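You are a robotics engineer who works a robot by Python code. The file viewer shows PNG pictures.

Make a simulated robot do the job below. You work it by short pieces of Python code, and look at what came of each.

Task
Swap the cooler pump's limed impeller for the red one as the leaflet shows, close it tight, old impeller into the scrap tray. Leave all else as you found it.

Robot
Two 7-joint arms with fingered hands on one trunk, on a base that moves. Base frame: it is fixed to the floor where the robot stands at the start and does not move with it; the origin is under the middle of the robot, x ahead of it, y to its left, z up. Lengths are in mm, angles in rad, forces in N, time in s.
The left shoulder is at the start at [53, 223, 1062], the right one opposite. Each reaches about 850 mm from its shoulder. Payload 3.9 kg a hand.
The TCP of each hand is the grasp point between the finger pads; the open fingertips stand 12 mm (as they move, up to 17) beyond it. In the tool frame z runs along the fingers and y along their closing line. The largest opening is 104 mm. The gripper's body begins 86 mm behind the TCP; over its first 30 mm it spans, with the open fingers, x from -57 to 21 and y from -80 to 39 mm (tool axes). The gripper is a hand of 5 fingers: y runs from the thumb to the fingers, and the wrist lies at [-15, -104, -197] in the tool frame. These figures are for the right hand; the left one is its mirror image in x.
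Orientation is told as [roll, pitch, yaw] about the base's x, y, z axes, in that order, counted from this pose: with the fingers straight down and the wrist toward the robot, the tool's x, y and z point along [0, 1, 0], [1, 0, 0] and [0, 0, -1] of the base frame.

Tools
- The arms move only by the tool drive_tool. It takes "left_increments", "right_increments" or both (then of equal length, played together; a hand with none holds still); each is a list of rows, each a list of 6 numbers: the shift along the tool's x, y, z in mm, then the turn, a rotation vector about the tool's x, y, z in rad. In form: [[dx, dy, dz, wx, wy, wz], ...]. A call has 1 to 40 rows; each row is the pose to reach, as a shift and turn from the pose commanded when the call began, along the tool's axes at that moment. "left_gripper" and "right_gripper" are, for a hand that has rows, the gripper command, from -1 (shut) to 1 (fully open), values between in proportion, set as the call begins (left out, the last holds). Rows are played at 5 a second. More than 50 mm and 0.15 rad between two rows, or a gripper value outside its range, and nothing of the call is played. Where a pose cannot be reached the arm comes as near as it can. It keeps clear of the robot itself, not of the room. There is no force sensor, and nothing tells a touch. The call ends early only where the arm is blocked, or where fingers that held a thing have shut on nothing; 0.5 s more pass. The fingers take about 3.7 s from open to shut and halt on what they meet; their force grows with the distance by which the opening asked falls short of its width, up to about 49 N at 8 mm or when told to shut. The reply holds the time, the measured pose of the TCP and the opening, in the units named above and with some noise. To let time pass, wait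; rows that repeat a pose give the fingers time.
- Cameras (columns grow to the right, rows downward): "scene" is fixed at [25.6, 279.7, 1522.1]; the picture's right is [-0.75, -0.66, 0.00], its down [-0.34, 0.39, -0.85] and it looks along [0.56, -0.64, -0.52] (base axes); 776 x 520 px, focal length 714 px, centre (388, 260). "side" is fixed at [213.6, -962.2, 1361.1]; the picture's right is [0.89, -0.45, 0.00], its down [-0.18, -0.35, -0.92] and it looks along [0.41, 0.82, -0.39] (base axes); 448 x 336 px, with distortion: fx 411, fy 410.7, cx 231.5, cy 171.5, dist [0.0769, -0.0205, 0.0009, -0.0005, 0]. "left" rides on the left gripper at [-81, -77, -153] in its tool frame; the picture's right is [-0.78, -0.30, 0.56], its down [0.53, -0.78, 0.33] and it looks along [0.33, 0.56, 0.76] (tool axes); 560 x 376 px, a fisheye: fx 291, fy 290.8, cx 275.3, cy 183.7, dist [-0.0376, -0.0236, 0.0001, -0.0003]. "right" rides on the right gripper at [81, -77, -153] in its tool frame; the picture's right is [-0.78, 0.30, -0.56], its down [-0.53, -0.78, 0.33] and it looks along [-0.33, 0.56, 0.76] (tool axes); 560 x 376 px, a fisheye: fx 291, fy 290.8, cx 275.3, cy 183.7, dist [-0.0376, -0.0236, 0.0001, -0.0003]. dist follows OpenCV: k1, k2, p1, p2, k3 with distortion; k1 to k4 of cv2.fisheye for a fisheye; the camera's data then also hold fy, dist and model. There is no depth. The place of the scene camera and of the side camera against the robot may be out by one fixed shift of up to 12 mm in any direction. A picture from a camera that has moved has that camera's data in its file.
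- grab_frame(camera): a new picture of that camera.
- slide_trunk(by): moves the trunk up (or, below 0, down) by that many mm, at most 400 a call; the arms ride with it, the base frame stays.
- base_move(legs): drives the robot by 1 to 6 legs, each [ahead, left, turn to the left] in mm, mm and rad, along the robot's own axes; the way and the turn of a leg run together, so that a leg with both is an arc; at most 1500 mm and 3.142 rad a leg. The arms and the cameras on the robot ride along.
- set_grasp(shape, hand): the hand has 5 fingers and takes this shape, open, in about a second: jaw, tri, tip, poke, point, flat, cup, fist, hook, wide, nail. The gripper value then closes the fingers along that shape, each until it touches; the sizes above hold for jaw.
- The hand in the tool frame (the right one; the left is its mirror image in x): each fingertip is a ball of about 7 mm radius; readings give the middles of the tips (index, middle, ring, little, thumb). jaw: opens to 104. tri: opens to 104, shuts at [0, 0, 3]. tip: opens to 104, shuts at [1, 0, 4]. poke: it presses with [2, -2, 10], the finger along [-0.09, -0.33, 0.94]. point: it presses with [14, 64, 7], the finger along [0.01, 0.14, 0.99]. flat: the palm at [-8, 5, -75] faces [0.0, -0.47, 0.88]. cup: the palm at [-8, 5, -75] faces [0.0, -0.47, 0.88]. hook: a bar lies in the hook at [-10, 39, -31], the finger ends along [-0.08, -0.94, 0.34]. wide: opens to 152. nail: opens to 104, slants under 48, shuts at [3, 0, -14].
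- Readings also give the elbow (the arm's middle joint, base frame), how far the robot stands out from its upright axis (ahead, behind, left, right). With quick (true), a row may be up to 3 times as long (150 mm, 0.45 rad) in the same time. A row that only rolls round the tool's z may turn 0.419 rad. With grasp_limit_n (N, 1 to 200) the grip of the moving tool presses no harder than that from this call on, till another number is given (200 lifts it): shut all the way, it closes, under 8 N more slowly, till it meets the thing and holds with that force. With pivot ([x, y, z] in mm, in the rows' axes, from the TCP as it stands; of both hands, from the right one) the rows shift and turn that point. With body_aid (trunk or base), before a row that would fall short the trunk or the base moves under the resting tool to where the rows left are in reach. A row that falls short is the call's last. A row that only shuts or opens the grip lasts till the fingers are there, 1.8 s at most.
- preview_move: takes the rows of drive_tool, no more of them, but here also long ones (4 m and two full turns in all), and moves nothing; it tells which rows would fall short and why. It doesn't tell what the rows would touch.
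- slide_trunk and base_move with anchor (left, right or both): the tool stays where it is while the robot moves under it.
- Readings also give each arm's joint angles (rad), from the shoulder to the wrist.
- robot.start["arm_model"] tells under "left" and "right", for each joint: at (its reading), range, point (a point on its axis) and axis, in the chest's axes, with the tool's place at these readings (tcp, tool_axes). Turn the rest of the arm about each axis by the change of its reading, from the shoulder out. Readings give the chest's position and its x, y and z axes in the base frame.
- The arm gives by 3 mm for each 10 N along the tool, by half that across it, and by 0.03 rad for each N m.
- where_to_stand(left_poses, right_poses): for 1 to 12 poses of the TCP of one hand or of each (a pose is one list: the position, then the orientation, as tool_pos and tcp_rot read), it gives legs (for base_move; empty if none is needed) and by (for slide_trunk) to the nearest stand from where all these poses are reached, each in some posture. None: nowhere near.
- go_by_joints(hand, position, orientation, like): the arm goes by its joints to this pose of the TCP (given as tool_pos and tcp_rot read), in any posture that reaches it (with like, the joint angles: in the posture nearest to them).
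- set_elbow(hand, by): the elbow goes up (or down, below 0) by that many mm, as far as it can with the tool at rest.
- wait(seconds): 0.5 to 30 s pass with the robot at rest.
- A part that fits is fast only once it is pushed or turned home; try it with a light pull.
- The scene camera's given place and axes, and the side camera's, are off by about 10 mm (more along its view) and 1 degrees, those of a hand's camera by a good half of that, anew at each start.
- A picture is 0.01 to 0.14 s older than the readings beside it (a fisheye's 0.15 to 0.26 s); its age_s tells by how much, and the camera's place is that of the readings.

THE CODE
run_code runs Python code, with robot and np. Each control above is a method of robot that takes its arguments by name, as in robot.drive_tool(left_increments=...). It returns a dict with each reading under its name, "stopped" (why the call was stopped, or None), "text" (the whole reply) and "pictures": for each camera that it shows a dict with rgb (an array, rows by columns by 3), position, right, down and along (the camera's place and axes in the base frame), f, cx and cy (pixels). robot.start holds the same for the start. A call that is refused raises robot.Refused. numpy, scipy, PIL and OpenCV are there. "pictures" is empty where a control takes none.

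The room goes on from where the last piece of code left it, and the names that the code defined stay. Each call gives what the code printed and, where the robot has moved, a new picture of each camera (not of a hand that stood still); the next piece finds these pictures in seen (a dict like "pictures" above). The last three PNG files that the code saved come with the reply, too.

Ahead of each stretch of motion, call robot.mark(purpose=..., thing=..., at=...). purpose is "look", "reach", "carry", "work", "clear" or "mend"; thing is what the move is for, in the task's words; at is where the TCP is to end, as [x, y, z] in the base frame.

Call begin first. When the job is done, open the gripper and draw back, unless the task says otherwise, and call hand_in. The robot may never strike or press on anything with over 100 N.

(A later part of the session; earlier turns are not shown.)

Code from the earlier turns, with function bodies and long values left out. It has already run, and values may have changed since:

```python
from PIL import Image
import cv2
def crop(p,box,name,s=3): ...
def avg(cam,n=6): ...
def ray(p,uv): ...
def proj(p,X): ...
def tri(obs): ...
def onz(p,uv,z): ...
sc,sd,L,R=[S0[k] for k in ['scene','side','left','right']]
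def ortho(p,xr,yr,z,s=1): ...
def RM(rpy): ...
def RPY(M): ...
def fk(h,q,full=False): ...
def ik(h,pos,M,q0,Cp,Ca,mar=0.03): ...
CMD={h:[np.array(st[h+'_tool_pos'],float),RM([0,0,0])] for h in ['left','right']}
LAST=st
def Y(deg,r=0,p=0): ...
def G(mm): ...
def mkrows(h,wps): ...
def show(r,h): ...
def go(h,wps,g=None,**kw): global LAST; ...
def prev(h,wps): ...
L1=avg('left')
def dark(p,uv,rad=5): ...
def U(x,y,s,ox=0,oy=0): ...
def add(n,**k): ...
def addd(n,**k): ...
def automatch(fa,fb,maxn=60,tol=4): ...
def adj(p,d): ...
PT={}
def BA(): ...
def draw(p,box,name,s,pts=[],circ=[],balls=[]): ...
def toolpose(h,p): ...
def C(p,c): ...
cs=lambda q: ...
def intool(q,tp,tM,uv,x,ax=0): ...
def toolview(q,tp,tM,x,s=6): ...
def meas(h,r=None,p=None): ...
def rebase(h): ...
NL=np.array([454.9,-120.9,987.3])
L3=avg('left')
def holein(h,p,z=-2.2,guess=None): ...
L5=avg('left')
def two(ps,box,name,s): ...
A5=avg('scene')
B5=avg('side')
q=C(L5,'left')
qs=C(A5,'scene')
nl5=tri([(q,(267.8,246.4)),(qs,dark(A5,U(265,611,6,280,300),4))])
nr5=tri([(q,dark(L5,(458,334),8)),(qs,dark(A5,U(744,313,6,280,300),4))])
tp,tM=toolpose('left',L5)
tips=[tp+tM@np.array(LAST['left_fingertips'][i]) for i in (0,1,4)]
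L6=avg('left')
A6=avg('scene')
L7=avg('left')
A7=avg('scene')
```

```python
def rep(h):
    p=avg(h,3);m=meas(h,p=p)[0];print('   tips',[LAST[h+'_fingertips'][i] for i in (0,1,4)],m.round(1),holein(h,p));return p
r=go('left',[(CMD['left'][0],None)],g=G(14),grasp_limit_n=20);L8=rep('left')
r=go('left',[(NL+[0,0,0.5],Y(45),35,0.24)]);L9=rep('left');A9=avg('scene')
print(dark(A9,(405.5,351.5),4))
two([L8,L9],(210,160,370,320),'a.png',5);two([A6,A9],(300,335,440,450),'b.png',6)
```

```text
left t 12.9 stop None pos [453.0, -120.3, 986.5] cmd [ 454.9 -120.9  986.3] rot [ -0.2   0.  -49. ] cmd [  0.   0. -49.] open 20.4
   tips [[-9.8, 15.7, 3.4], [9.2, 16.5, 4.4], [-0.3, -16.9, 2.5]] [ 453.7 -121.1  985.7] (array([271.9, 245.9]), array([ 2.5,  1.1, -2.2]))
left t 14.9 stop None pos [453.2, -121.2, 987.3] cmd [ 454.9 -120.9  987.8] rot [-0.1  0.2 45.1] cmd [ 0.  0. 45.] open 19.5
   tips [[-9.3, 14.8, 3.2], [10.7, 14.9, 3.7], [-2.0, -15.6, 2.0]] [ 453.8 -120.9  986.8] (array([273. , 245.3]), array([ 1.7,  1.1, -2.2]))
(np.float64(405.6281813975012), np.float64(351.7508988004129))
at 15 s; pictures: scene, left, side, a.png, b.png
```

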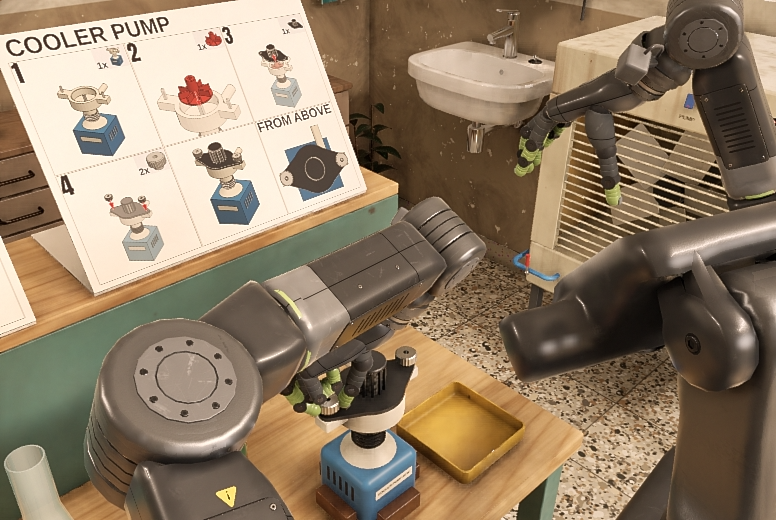

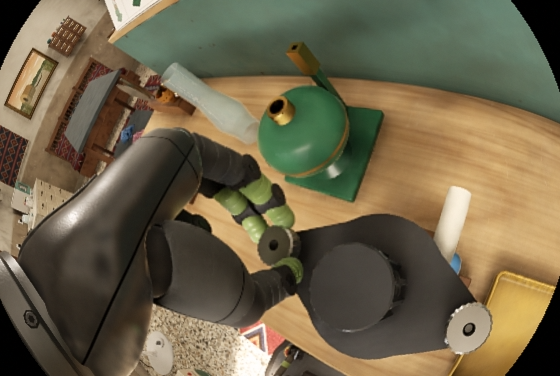

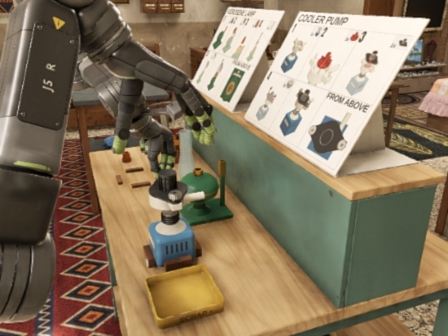

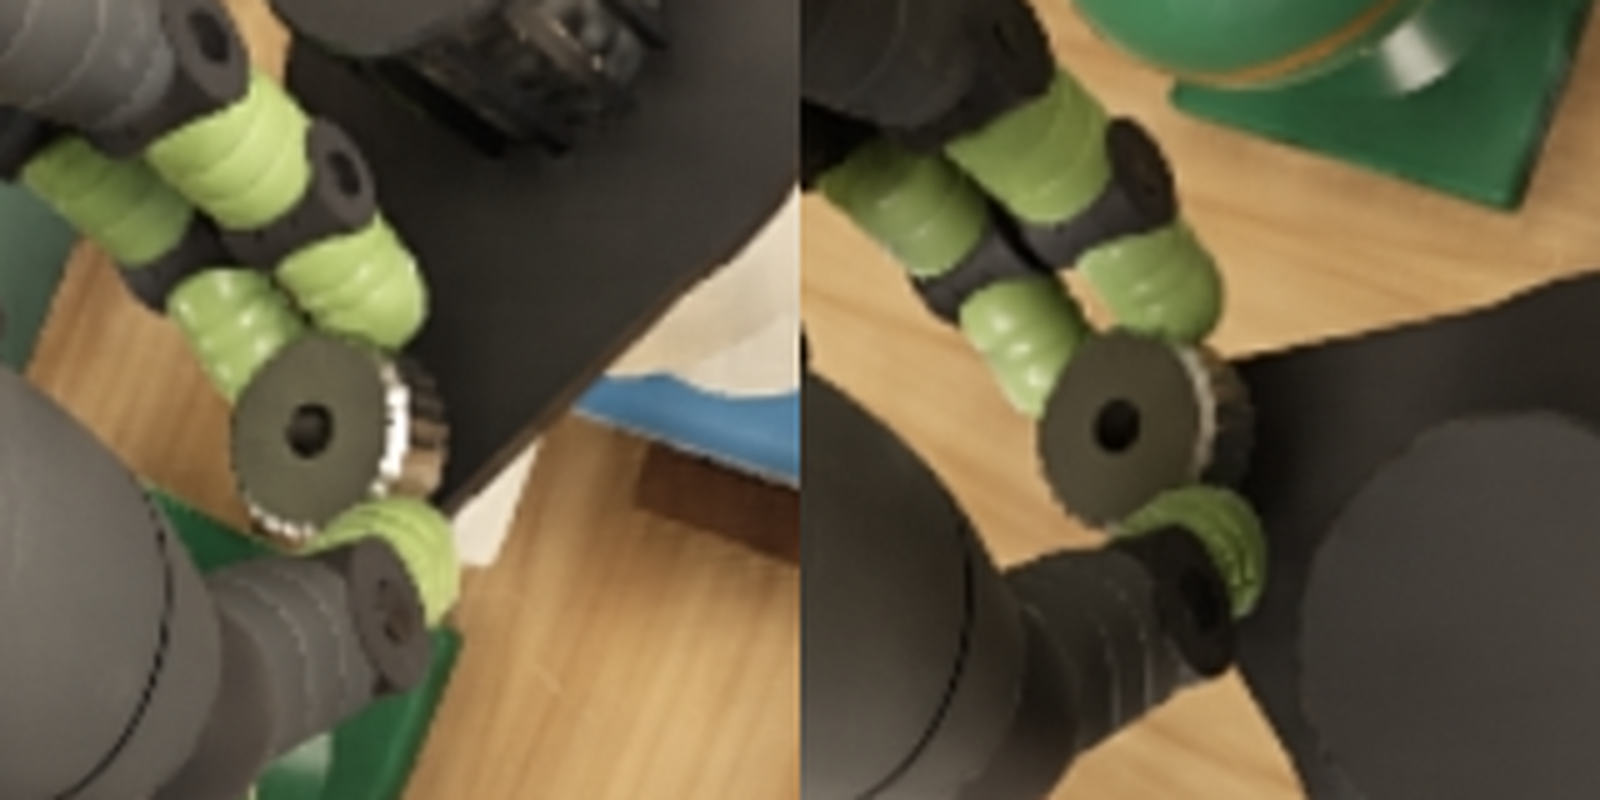

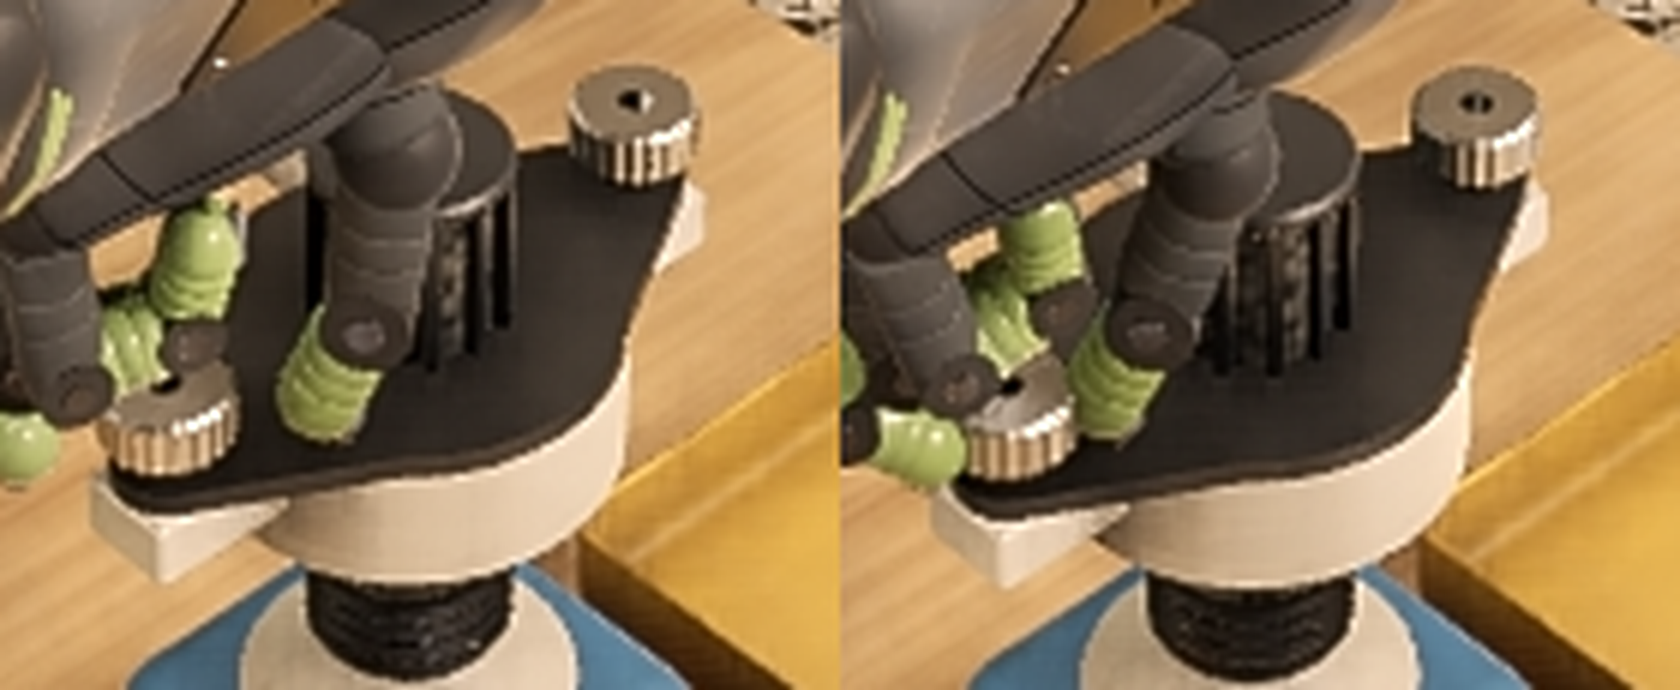

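```python
def shift(a,b,box):
    ga=a['rgb'].astype(np.float32).mean(2);gb=b['rgb'].astype(np.float32).mean(2);m=12
    t=ga[box[1]:box[3],box[0]:box[2]];s=gb[box[1]-m:box[3]+m,box[0]-m:box[2]+m]
    c=cv2.matchTemplate(cv2.resize(s,None,fx=5,fy=5,interpolation=cv2.INTER_CUBIC),cv2.resize(t,None,fx=5,fy=5,interpolation=cv2.INTER_CUBIC),cv2.TM_CCOEFF_NORMED)
    _,v,_,l=cv2.minMaxLoc(c);return (round(l[0]/5-m,1),round(l[1]/5-m,1),round(v,2))
def pumpstate(a): print('   pump: lugL',shift(sc,a,(316,419,345,435)),'lugR',shift(sc,a,(408,362,424,384)),'label',shift(sc,a,(372,462,418,503)))
r=go('left',[(CMD['left'][0]+[0,0,3],None)]);L10=rep('left');A10=avg('scene')
for a in (A6,A9,A10):pumpstate(a)
two([A9,A10],(300,335,440,450),'b.png',6)
```

```text
left t 15.3 stop None pos [453.0, -121.4, 987.6] cmd [ 454.9 -120.9  990.8] rot [ 0.   0.1 45.3] cmd [ 0.  0. 45.] open 19.1
   tips [[-9.3, 14.8, 3.2], [9.4, 15.3, 4.1], [-2.0, -15.6, 2.0]] [ 453.9 -121.1  986.7] (array([272.6, 243.6]), array([ 1.6,  2.2, -2.2]))
   pump: lugL (-0.4, 0.2, 0.96) lugR (-1.0, -0.2, 0.99) label (-0.8, 0.0, 0.98)
   pump: lugL (-0.6, 1.0, 0.95) lugR (-0.6, 0.2, 0.98) label (-0.4, 0.2, 0.99)
   pump: lugL (0.0, 0.6, 0.94) lugR (-0.2, 0.2, 0.98) label (-0.2, 0.0, 0.99)
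at 15 s; pictures: scene, side, b.png
```

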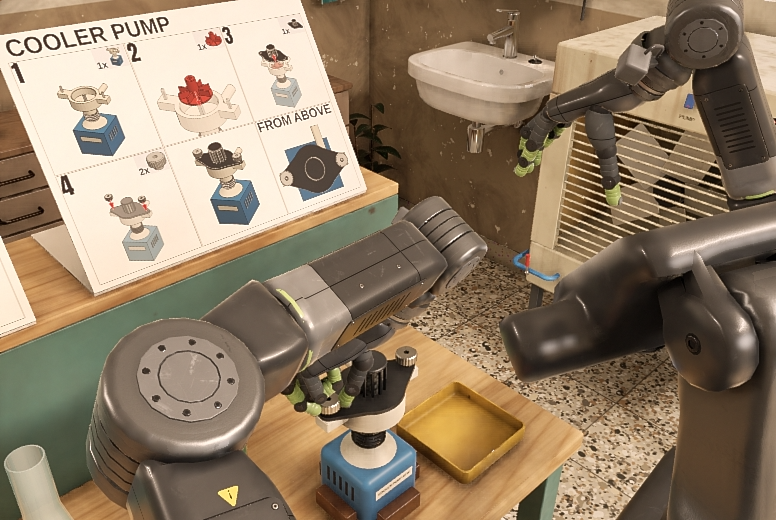

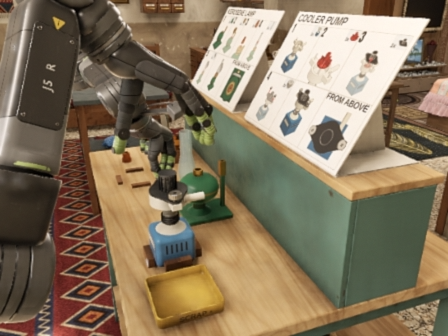

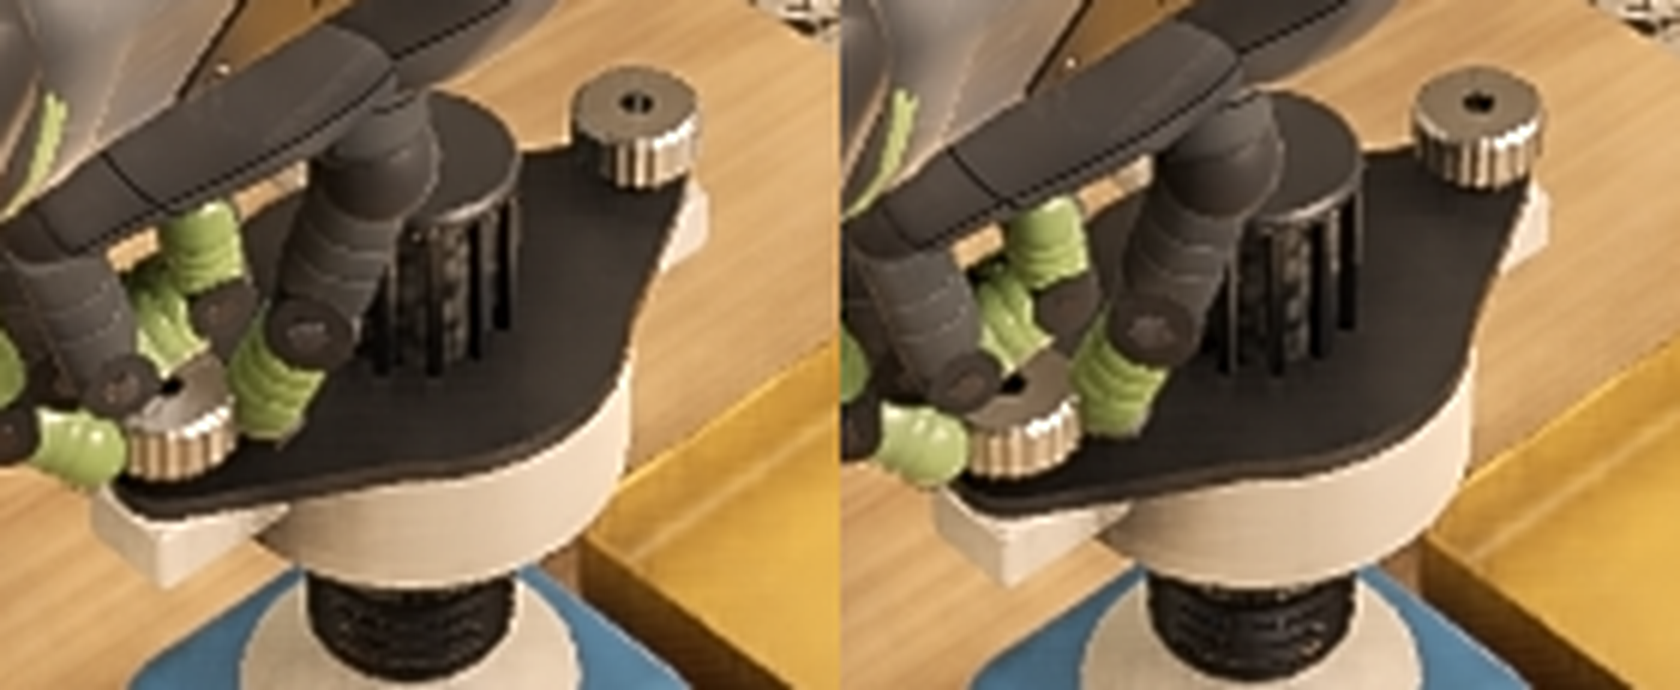

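```python
print(meas('left')[0],toolpose('left',robot.grab_frame(camera='left')['pictures']['left'])[0])
def unscrew(h,N,a0,a1,z0=-0.5,z1=4,F=20):
    go(h,[(CMD[h][0],None)],g=G(36))
    go(h,[(N+[0,0,z0],Y(a0),35,0.33)]);p0=rep(h)
    go(h,[(CMD[h][0],None)],g=G(14),grasp_limit_n=F)
    go(h,[(N+[0,0,z0+1],Y(a0+(a1-a0)*.5),35,0.28),(N+[0,0,z1],Y(a1),35,0.28)]);p=rep(h);a=avg('scene',3);pumpstate(a)
    return p0,p,a
p0,p1,a1=unscrew('left',NL,-49,45)
two([L7,p0,p1],(240,205,320,285),'a.png',7);two([A10,a1],(300,335,440,450),'b.png',6)
```

```text
[ 453.86667506 -121.09631002  986.70827379] [ 454.73335013 -120.79262004  985.81654758]
left t 17.0 stop None pos [453.2, -120.4, 991.6] cmd [ 454.9 -120.9  990.8] rot [ 0.1  0.1 45. ] cmd [ 0.  0. 45.] open 37.3
left t 18.5 stop None pos [452.6, -120.8, 987.6] cmd [ 454.9 -120.9  986.8] rot [ -0.2  -0.1 -48.9] cmd [  0.   0. -49.] open 37.3
   tips [[-9.0, 24.5, 4.6], [8.9, 24.8, 4.1], [0.2, -25.9, 1.7]] [ 453.2 -121.2  986.8] (array([272.6, 243.6]), array([ 1.6,  2.2, -2.2]))
left t 19.9 stop None pos [452.0, -120.6, 986.5] cmd [ 454.9 -120.9  986.8] rot [ -0.2  -0.1 -48.7] cmd [  0.   0. -49.] open 21.5
left t 21.6 stop None pos [454.0, -119.4, 987.6] cmd [ 454.9 -120.9  991.3] rot [ 0.2  0.2 45.3] cmd [ 0.  0. 45.] open 19.5
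   tips [[-9.1, 16.0, 3.0], [9.2, 16.0, 2.8], [-2.7, -14.8, 1.4]] [ 454.2 -120.   987.5] (array([274.2, 244.7]), array([ 0.8,  1.1, -2.2]))
   pump: lugL (-1.0, 1.4, 0.92) lugR (-1.0, 0.2, 0.98) label (-0.2, 0.2, 0.99)
at 22 s; pictures: scene, side, a.png, b.png
```

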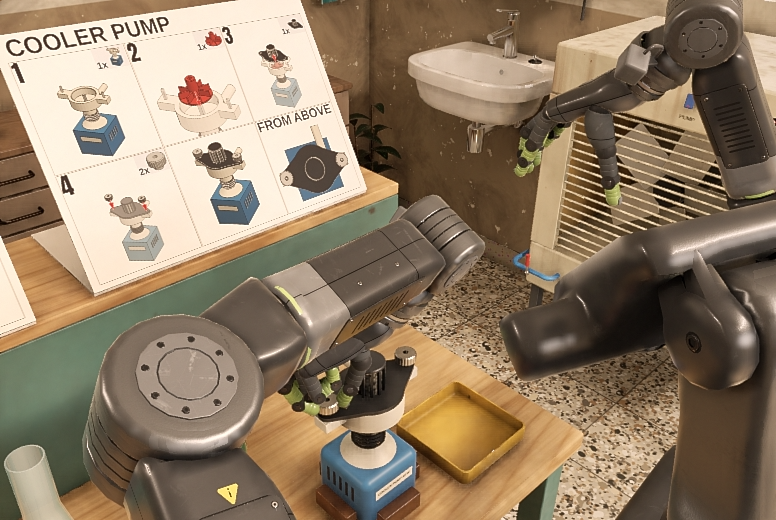

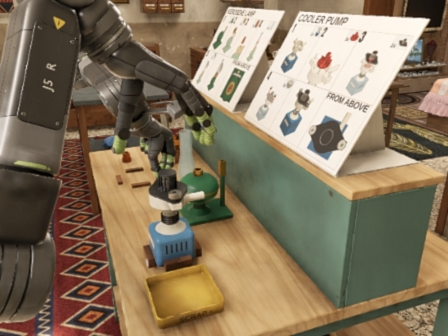

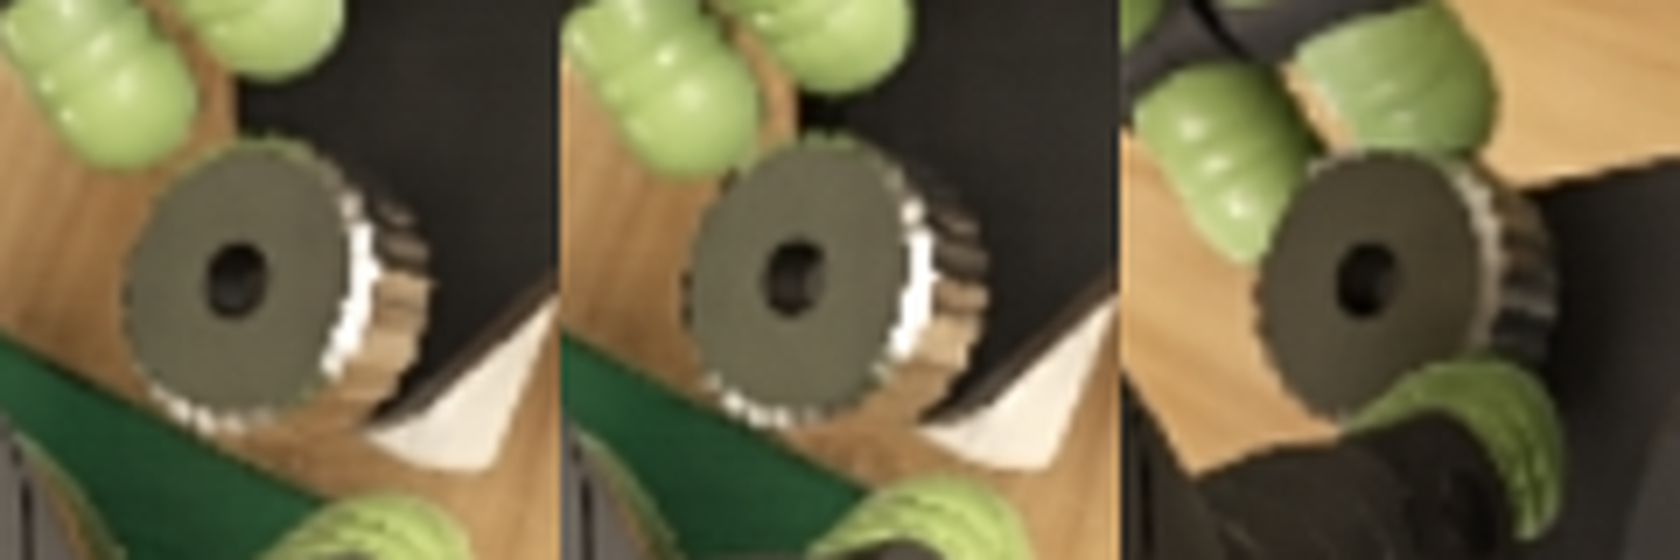

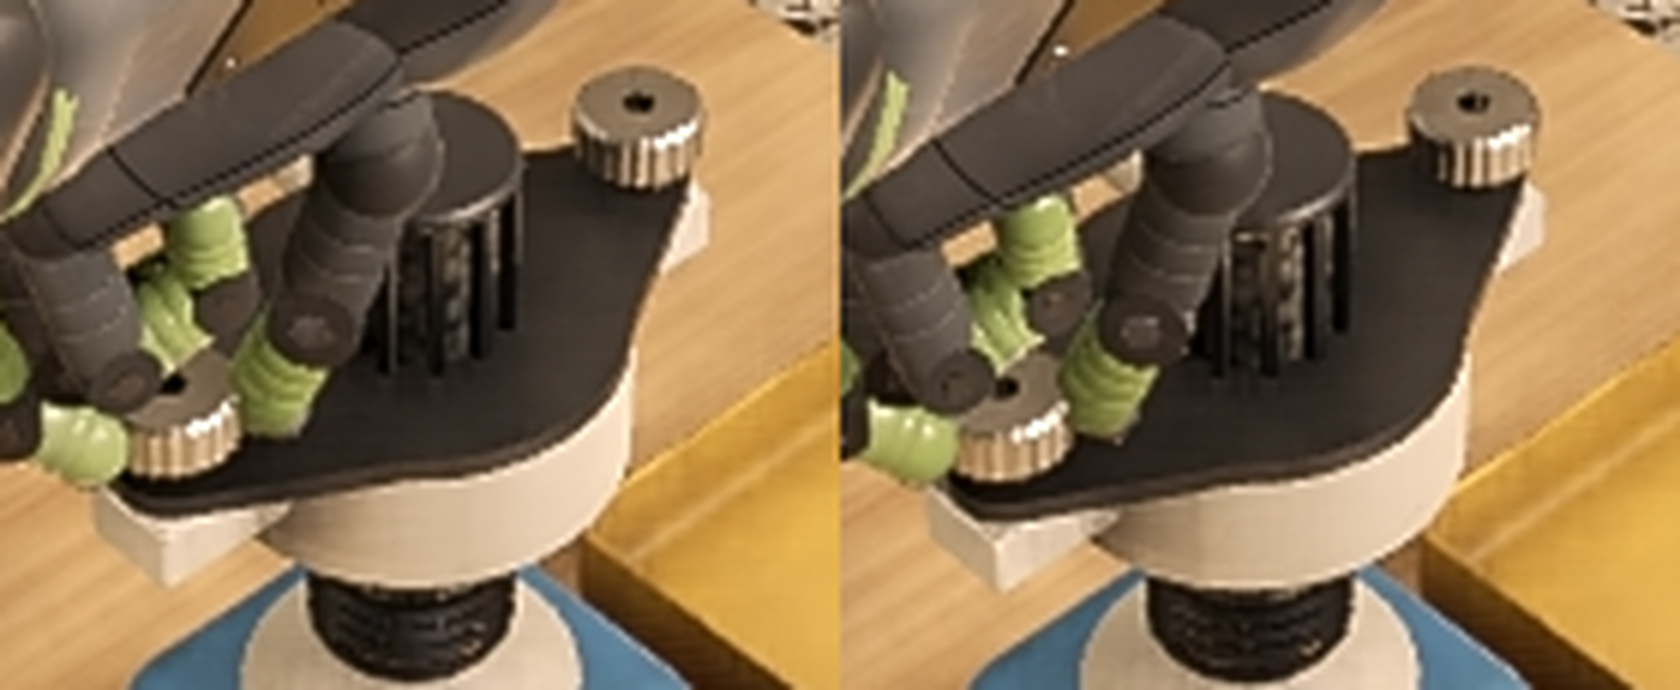

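```python
nL=3;AS=[]
for i in range(4):
    p0,p1,a1=unscrew('left',NL,-49,45,z0=0,z1=4.5);nL+=1;AS.append(a1)
    lag=CMD['left'][0][2]-meas('left',p=p1)[0][2];print('stroke',nL,'lag',lag)
    if lag<1.8 or LAST['left_opening']<17.5:break
two([L7,p0,p1],(240,205,320,285),'a.png',7);two([A10]+AS,(305,385,355,440),'b.png',6.5)
```

```text
left t 23.3 stop None pos [452.5, -119.5, 990.8] cmd [ 454.9 -120.9  991.3] rot [ 0.3  0.1 45.1] cmd [ 0.  0. 45.] open 36.9
left t 25.5 stop None pos [453.8, -119.6, 987.0] cmd [ 454.9 -120.9  987.3] rot [ -0.3   0.1 -48.8] cmd [  0.   0. -49.] open 37.0
   tips [[-9.4, 25.0, 4.3], [9.4, 24.1, 2.6], [0.2, -25.7, 3.0]] [ 454.  -119.8  986.6] (array([274.1, 245.5]), array([ 1. ,  0.6, -2.2]))
left t 27.7 stop None pos [453.0, -118.5, 986.9] cmd [ 454.9 -120.9  987.3] rot [ -0.4   0.2 -48.8] cmd [  0.   0. -49.] open 17.5
left t 29.4 stop None pos [452.7, -121.3, 988.8] cmd [ 454.9 -120.9  991.8] rot [ 0.2  0.4 45.3] cmd [ 0.  0. 45.] open 16.6
   tips [[-9.3, 15.0, 3.7], [9.9, 13.6, 3.8], [-1.2, -16.0, 3.2]] [ 453.3 -120.7  988.6] (array([274.7, 244.9]), array([ 0.5,  0.7, -2.2]))
   pump: lugL (0.8, 0.6, 0.93) lugR (0.6, 0.4, 0.98) label (0.4, 0.4, 0.98)
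stroke 4 lag 3.215275019453202
at 29 s; pictures: scene, left, side, a.png, b.png
```

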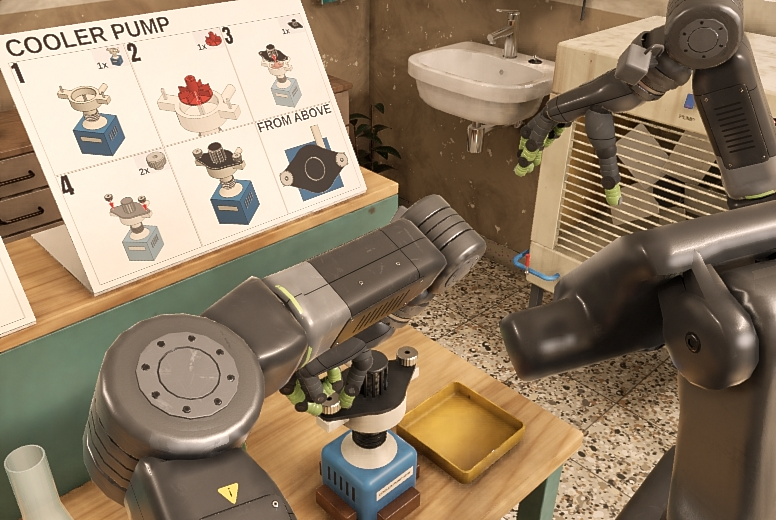

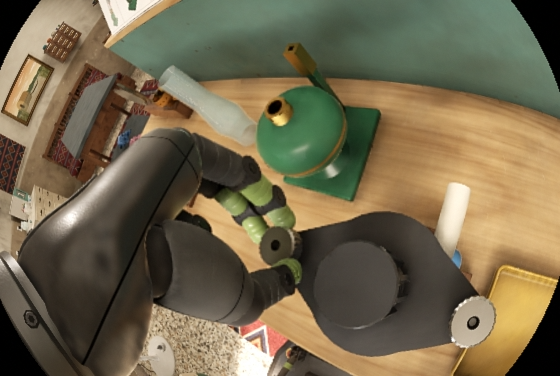

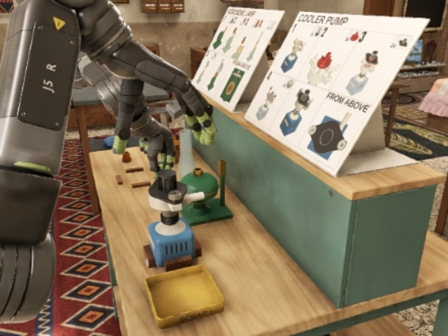

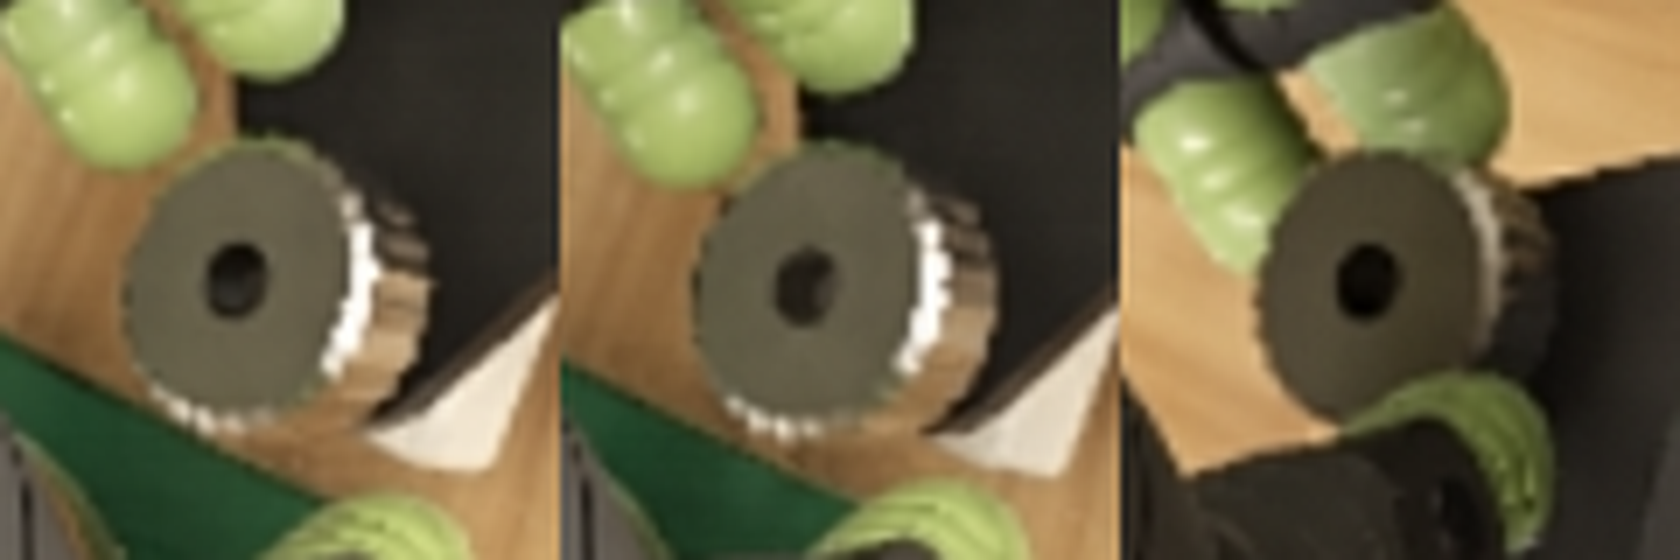

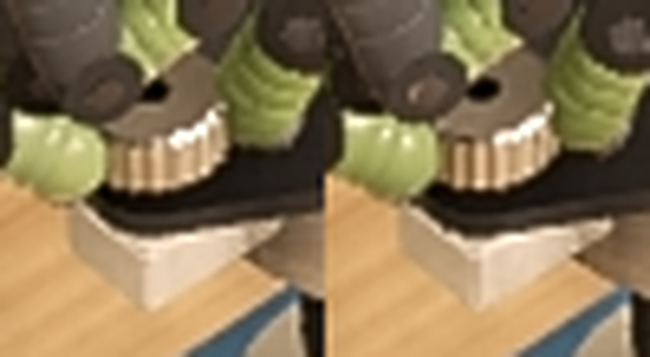

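```python
def gripok(h):
    t=np.array(LAST[h+'_fingertips']);return abs(t[0,1]-t[1,1])<5 and (t[0,1]+t[1,1])/2-t[4,1]>26
for i in range(4):
    p0,p1,a1=unscrew('left',NL,-49,45,z0=0.3*(nL-3),z1=4.5+0.3*(nL-3));nL+=1;AS.append(a1)
    lag=CMD['left'][0][2]-meas('left',p=p1)[0][2];print('stroke',nL,'lag',lag)
    if lag<1.8 or not gripok('left'):break
two([L7,p0,p1],(240,205,320,285),'a.png',7);two([sc]+AS,(305,385,355,440),'b.png',5.5)
```

```text
left t 31.0 stop None pos [452.3, -119.3, 993.1] cmd [ 454.9 -120.9  991.8] rot [ 0.1  0.3 45.1] cmd [ 0.  0. 45.] open 37.6
left t 33.3 stop None pos [451.9, -120.1, 987.2] cmd [ 454.9 -120.9  987.6] rot [ -0.2  -0.1 -48.7] cmd [  0.   0. -49.] open 37.6
   tips [[-8.8, 24.6, 4.1], [9.8, 23.8, 4.3], [0.2, -26.5, 2.2]] [ 452.3 -120.3  986.9] (array([273.6, 244.4]), array([ 1.1,  1.4, -2.2]))
left t 35.1 stop None pos [451.7, -120.0, 986.7] cmd [ 454.9 -120.9  987.6] rot [ -0.2  -0.1 -48.7] cmd [  0.   0. -49.] open 21.4
left t 36.7 stop None pos [453.0, -121.4, 989.0] cmd [ 454.9 -120.9  992.1] rot [ 0.5  0.3 45.1] cmd [ 0.  0. 45.] open 17.3
   tips [[-8.8, 16.0, 3.5], [9.9, 15.5, 3.5], [0.4, -16.4, 1.8]] [ 454.1 -121.3  988.6] (array([275.1, 245.6]), array([ 0.4,  0.2, -2.2]))
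   pump: lugL (-0.2, 1.0, 0.97) lugR (0.0, 0.8, 0.99) label (0.0, 0.8, 0.98)
stroke 5 lag 3.4686681192573587
left t 38.3 stop None pos [453.5, -119.1, 992.0] cmd [ 454.9 -120.9  992.1] rot [ 0.5  0.3 44.8] cmd [ 0.  0. 45.] open 37.0
left t 39.8 stop None pos [454.0, -119.2, 988.9] cmd [ 454.9 -120.9  987.9] rot [ -0.2  -0.1 -49.2] cmd [  0.   0. -49.] open 37.0
   tips [[-9.0, 24.5, 4.0], [9.7, 25.1, 4.3], [-0.2, -26.2, 2.4]] [ 454.4 -120.1  988. ] (array([277.1, 243.3]), array([-1.4,  0.9, -2.2]))
left t 41.4 stop None pos [454.8, -117.9, 987.9] cmd [ 454.9 -120.9  987.9] rot [ -0.2  -0.1 -48.9] cmd [  0.   0. -49.] open 19.5
left t 43.2 stop None pos [452.5, -120.4, 989.8] cmd [ 454.9 -120.9  992.4] rot [ 0.2  0.3 45.1] cmd [ 0.  0. 45.] open 18.2
   tips [[-8.9, 15.9, 4.0], [10.3, 14.2, 3.4], [-0.9, -16.0, 2.5]] [ 453.  -119.9  988.9] (array([277.1, 245. ]), array([-1. , -0.1, -2.2]))
   pump: lugL (0.0, 1.0, 0.97) lugR (0.0, 0.8, 0.99) label (0.0, 0.8, 0.98)
stroke 6 lag 3.4847624349475836
left t 44.8 stop None pos [452.7, -119.2, 992.3] cmd [ 454.9 -120.9  992.4] rot [ 0.2  0.3 45.1] cmd [ 0.  0. 45.] open 37.4
left t 46.3 stop None pos [453.1, -119.4, 989.0] cmd [ 454.9 -120.9  988.2] rot [ -0.1  -0.2 -49. ] cmd [  0.   0. -49.] open 37.5
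   tips [[-8.9, 25.0, 3.4], [8.8, 24.4, 2.7], [-0.2, -26.7, 3.2]] [ 453.7 -119.5  988.2] (array([276.7, 243.4]), array([-1.1,  0.9, -2.2]))
left t 47.9 stop None pos [451.7, -120.2, 988.4] cmd [ 454.9 -120.9  988.2] rot [ -0.3  -0.1 -48.8] cmd [  0.   0. -49.] open 19.7
left t 49.6 stop None pos [453.5, -120.9, 989.2] cmd [ 454.9 -120.9  992.7] rot [ 0.3  0.2 45.2] cmd [ 0.  0. 45.] open 18.8
   tips [[-9.0, 14.6, 2.7], [8.3, 16.8, 2.6], [0.2, -15.4, 2.0]] [ 454.  -120.9  989.6] (array([275.6, 244.2]), array([-0.2,  0.9, -2.2]))
   pump: lugL (0.0, 1.0, 0.97) lugR (0.0, 0.8, 0.99) label (0.0, 0.8, 0.98)
stroke 7 lag 3.135818126227491
left t 51.2 stop None pos [453.0, -120.5, 992.8] cmd [ 454.9 -120.9  992.7] rot [ 0.2  0.2 45. ] cmd [ 0.  0. 45.] open 36.7
left t 53.4 stop None pos [453.2, -118.6, 987.6] cmd [ 454.9 -120.9  988.5] rot [ -0.3  -0.1 -48.6] cmd [  0.   0. -49.] open 36.9
   tips [[-8.8, 24.6, 4.1], [8.6, 25.9, 3.7], [0.0, -26.7, 2.9]] [ 453.4 -118.6  987.1] (array([273.7, 245.4]), array([ 1.3,  0.8, -2.2]))
left t 55.4 stop None pos [453.0, -118.5, 987.6] cmd [ 454.9 -120.9  988.5] rot [ -0.3  -0.1 -48.6] cmd [  0.   0. -49.] open 19.7
left t 57.1 stop None pos [453.3, -120.9, 988.7] cmd [ 454.9 -120.9  993. ] rot [ 0.3  0.2 45. ] cmd [ 0.  0. 45.] open 18.7
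   tips [[-8.6, 15.0, 3.3], [9.2, 16.3, 4.1], [-1.0, -15.5, 2.5]] [ 454.2 -120.9  989.5] (array([274.3, 245.1]), array([ 0.8,  0.8, -2.2]))
   pump: lugL (-0.2, 0.8, 0.97) lugR (0.0, 0.8, 0.99) label (0.0, 0.8, 0.98)
stroke 8 lag 3.527402786624066
at 57 s; pictures: scene, side, a.png, b.png
```

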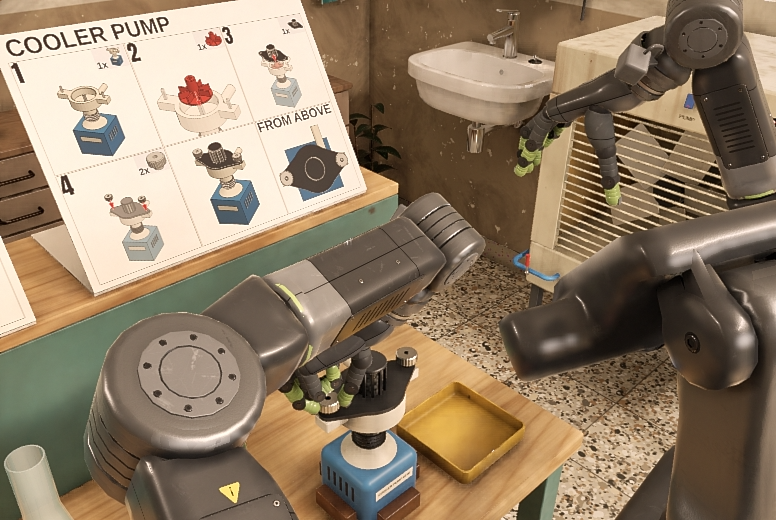

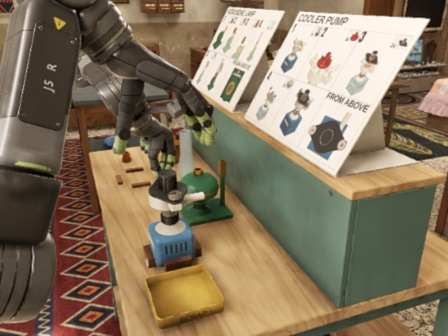

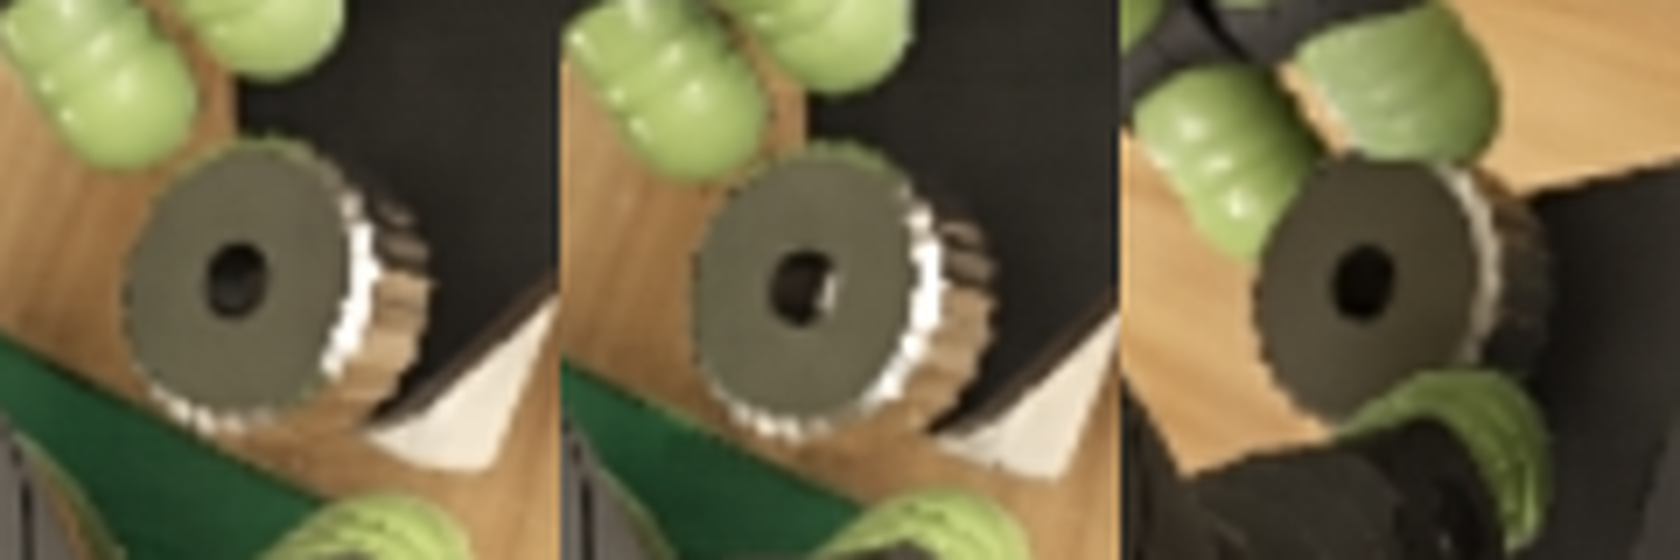

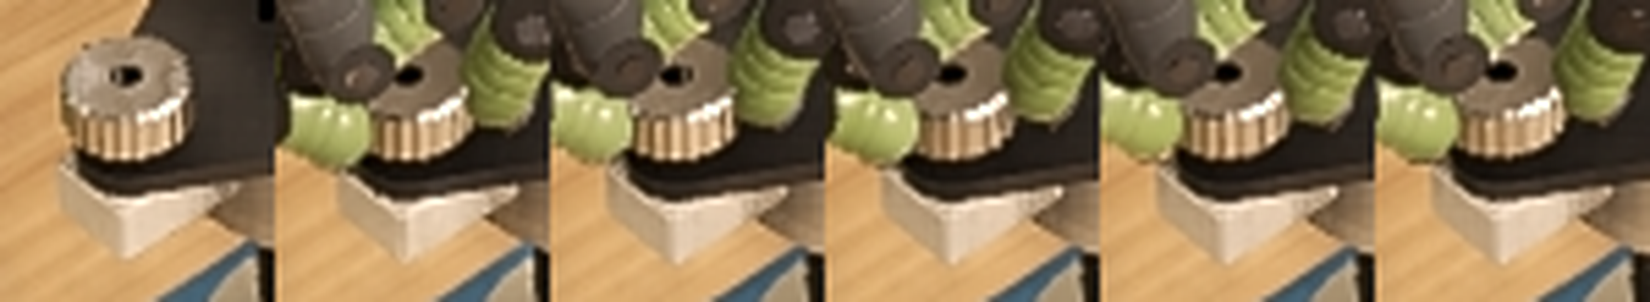

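```python
import time;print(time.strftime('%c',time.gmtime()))
def unscrew(h,N,a0,a1,z0=-0.5,z1=4,F=20):
    go(h,[(CMD[h][0],None)],g=G(36))
    go(h,[(N+[0,0,z0],Y(a0),35,0.33)])
    go(h,[(CMD[h][0],None)],g=G(14),grasp_limit_n=F)
    go(h,[(N+[0,0,z0+1],Y(a0+(a1-a0)*.5),35,0.3),(N+[0,0,z1],Y(a1),35,0.3)]);p=rep(h);a=avg('scene',2);pumpstate(a)
    return p,p,a
for i in range(5):
    p0,p1,a1=unscrew('left',NL,-52,47,z0=0.27*(nL-3),z1=4.7+0.27*(nL-3));nL+=1;AS.append(a1)
    lag=CMD['left'][0][2]-meas('left',p=p1)[0][2];print('stroke',nL,'lag',lag)
    if lag<1.8 or not gripok('left'):break
two([sc]+AS[-5:],(305,385,355,440),'b.png',5.5);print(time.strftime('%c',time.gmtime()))
```

```text
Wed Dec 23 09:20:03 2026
left t 58.7 stop None pos [452.7, -120.0, 994.0] cmd [ 454.9 -120.9  993. ] rot [ 0.2  0.2 45. ] cmd [ 0.  0. 45.] open 36.8
left t 60.5 stop None pos [451.6, -120.4, 988.9] cmd [ 454.9 -120.9  988.6] rot [ -0.1  -0.2 -52.4] cmd [  0.   0. -52.] open 36.8
left t 61.9 stop None pos [451.7, -120.8, 989.3] cmd [ 454.9 -120.9  988.6] rot [ -0.2  -0.1 -52.1] cmd [  0.   0. -52.] open 19.3
left t 63.6 stop None pos [453.0, -120.1, 990.3] cmd [ 454.9 -120.9  993.4] rot [-0.1  0.3 47.3] cmd [ 0.  0. 47.] open 17.1
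   tips [[-9.0, 14.1, 4.0], [8.1, 15.9, 3.7], [-0.8, -16.1, 2.0]] [ 453.9 -120.1  990.7] (array([274.7, 248.3]), array([ 1.2, -1.2, -2.2]))
   pump: lugL (0.2, 1.2, 0.94) lugR (0.4, 1.0, 0.97) label (0.0, 1.0, 0.98)
stroke 9 lag 2.6265388524493574
left t 65.2 stop None pos [454.0, -122.0, 993.6] cmd [ 454.9 -120.9  993.4] rot [ 0.2  0.1 47. ] cmd [ 0.  0. 47.] open 35.9
left t 66.9 stop None pos [452.2, -119.1, 989.7] cmd [ 454.9 -120.9  988.9] rot [  0.1   0.  -52.1] cmd [  0.   0. -52.] open 35.9
left t 68.3 stop None pos [452.2, -118.9, 989.4] cmd [ 454.9 -120.9  988.9] rot [  0.1   0.  -51.6] cmd [  0.   0. -52.] open 18.9
left t 70.0 stop None pos [454.4, -120.4, 990.2] cmd [ 454.9 -120.9  993.6] rot [ 0.   0.5 47.3] cmd [ 0.  0. 47.] open 18.0
   tips [[-7.5, 14.2, 3.3], [9.0, 15.0, 3.4], [-1.7, -17.2, 3.0]] [ 454.5 -120.2  990. ] (array([275.1, 246.2]), array([ 0.5, -0.1, -2.2]))
   pump: lugL (-0.2, 1.2, 0.96) lugR (0.0, 0.6, 0.99) label (0.0, 0.8, 0.98)
stroke 10 lag 3.5757490539982655
left t 71.6 stop None pos [453.1, -119.2, 992.2] cmd [ 454.9 -120.9  993.6] rot [ 0.1  0.2 47. ] cmd [ 0.  0. 47.] open 35.0
left t 73.3 stop None pos [452.9, -120.6, 989.4] cmd [ 454.9 -120.9  989.2] rot [ -0.2   0.  -51.8] cmd [  0.   0. -52.] open 34.7
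left t 74.7 stop None pos [452.3, -120.4, 989.6] cmd [ 454.9 -120.9  989.2] rot [ -0.1   0.  -51.8] cmd [  0.   0. -52.] open 17.0
left t 76.4 stop None pos [451.8, -121.2, 991.6] cmd [ 454.9 -120.9  993.9] rot [ 0.1  0.1 46.9] cmd [ 0.  0. 47.] open 17.0
   tips [[-8.0, 16.3, 3.8], [10.1, 14.0, 2.6], [0.3, -16.3, 3.1]] [ 453.2 -120.7  991.5] (array([277.2, 244.8]), array([-1.1,  0. , -2.2]))
   pump: lugL (0.4, 0.2, 0.97) lugR (0.4, 0.6, 0.98) label (0.0, 0.6, 0.98)
stroke 11 lag 2.420768946712201
left t 78.1 stop None pos [453.4, -119.5, 994.7] cmd [ 454.9 -120.9  993.9] rot [ 0.2  0.1 46.9] cmd [ 0.  0. 47.] open 36.1
left t 79.8 stop None pos [452.9, -118.3, 989.2] cmd [ 454.9 -120.9  989.5] rot [ -0.4  -0.1 -52. ] cmd [  0.   0. -52.] open 36.1
left t 81.2 stop None pos [453.0, -118.0, 988.8] cmd [ 454.9 -120.9  989.5] rot [ -0.3  -0.1 -52. ] cmd [  0.   0. -52.] open 20.3
left t 82.9 stop None pos [452.7, -121.3, 990.6] cmd [ 454.9 -120.9  994.2] rot [ 0.2  0.3 47.2] cmd [ 0.  0. 47.] open 17.2
   tips [[-8.6, 15.0, 2.6], [10.0, 14.8, 2.5], [0.2, -16.1, 3.8]] [ 453.  -121.   990.1] (array([275.3, 245.3]), array([ 0.2,  0.4, -2.2]))
   pump: lugL (0.0, 1.0, 0.96) lugR (0.0, 1.0, 0.99) label (0.0, 0.8, 0.98)
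stroke 12 lag 4.06498633163676
left t 84.5 stop None pos [451.7, -120.2, 994.2] cmd [ 454.9 -120.9  994.2] rot [ 0.1  0.3 46.9] cmd [ 0.  0. 47.] open 36.8
left t 86.2 stop None pos [453.2, -118.4, 991.7] cmd [ 454.9 -120.9  989.7] rot [ -0.2   0.  -52. ] cmd [  0.   0. -52.] open 36.8
left t 87.6 stop None pos [453.0, -119.7, 990.1] cmd [ 454.9 -120.9  989.7] rot [ -0.1   0.  -51.8] cmd [  0.   0. -52.] open 17.8
left t 89.3 stop None pos [452.3, -120.9, 991.4] cmd [ 454.9 -120.9  994.4] rot [ 0.3  0.2 47.2] cmd [ 0.  0. 47.] open 16.8
   tips [[-9.7, 14.9, 4.1], [8.8, 15.2, 3.5], [-0.8, -16.6, 3.0]] [ 453.8 -120.9  991.2] (array([276.5, 245.9]), array([-0.4, -0.4, -2.2]))
   pump: lugL (0.0, 0.8, 0.96) lugR (0.2, 0.8, 0.98) label (0.0, 0.8, 0.98)
stroke 13 lag 3.2518083710594965
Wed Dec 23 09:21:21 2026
at 89 s; pictures: scene, side, b.png
```

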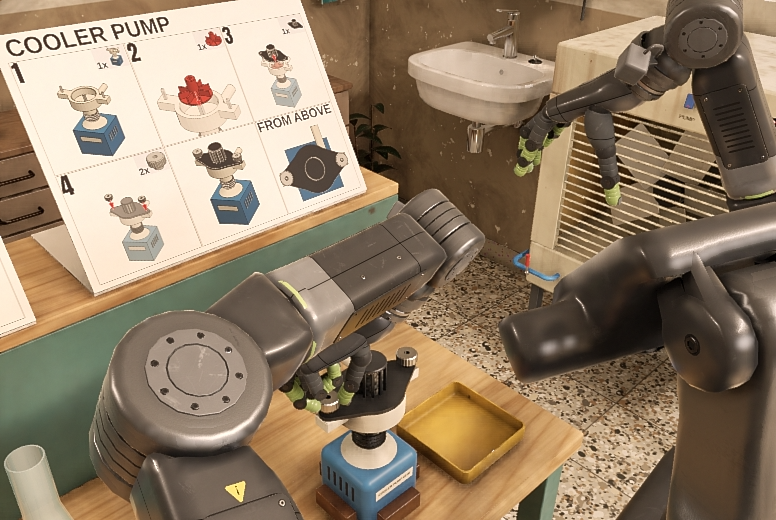

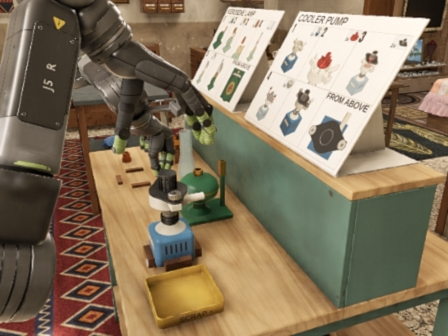

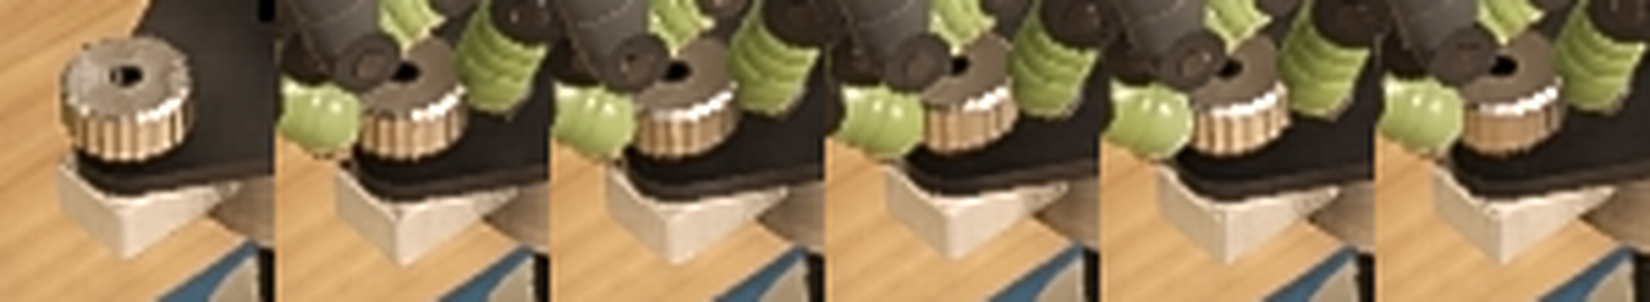

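```python
def rise(a,which='L'):
    if which=='L':
        lug=shift(sc,a,(316,421,340,435));h0=dark(sc,(327.3,398.3),4);h=dark(a,(327.3+lug[0],398.3+lug[1]-0.69*RISE['L']),4)
    else:
        lug=shift(sc,a,(408,366,424,384));h0=dark(sc,(406.6,351.5),4);h=dark(a,(406.6+lug[0],351.5+lug[1]-0.67*RISE['R']),4)
    return round((h0[1]-h[1]+lug[1])/0.68,1),lug,np.round(h,1)
RISE={'L':3.5,'R':0};print(rise(a1))
go('left',[(CMD['left'][0],None)],g=G(36))
Mo=Y(40);d=Mo[:,1]
r=go('left',[(NL+[0,0,2]+d*(42.3-24),Mo,2.8)],g=G(70));print(r['left_fingertips'])
Lq=avg('left',3);a=avg('scene',3);print(rise(a),meas('left')[0])
crop(Lq,(200,150,400,350),'a.png',5);crop(a,(270,340,430,450),'b.png',7)
```

```text
(np.float64(3.9), (0.4, 1.0, 0.94), array([327.8, 396.6]))
left t 91.0 stop None pos [453.3, -120.5, 995.4] cmd [ 454.9 -120.9  994.4] rot [ 0.2  0.3 46.9] cmd [ 0.  0. 47.] open 35.1
left t 92.8 stop None pos [466.9, -108.0, 989.8] cmd [ 468.9 -109.1  989.3] rot [ 0.3  0.3 40.2] cmd [ 0.  0. 40.] open 70.5
[[-9.6, 42.4, 4.0], [7.6, 42.9, 4.0], [25.1, -7.2, -55.0], [36.1, -7.4, -62.4], [0.0, -42.7, 3.3]]
(np.float64(4.2), (0.0, 1.2, 0.94), array([327.4, 396.6])) [ 468.38183454 -107.76231504  989.11647238]
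at 93 s; pictures: scene, left, side, a.png, b.png
```

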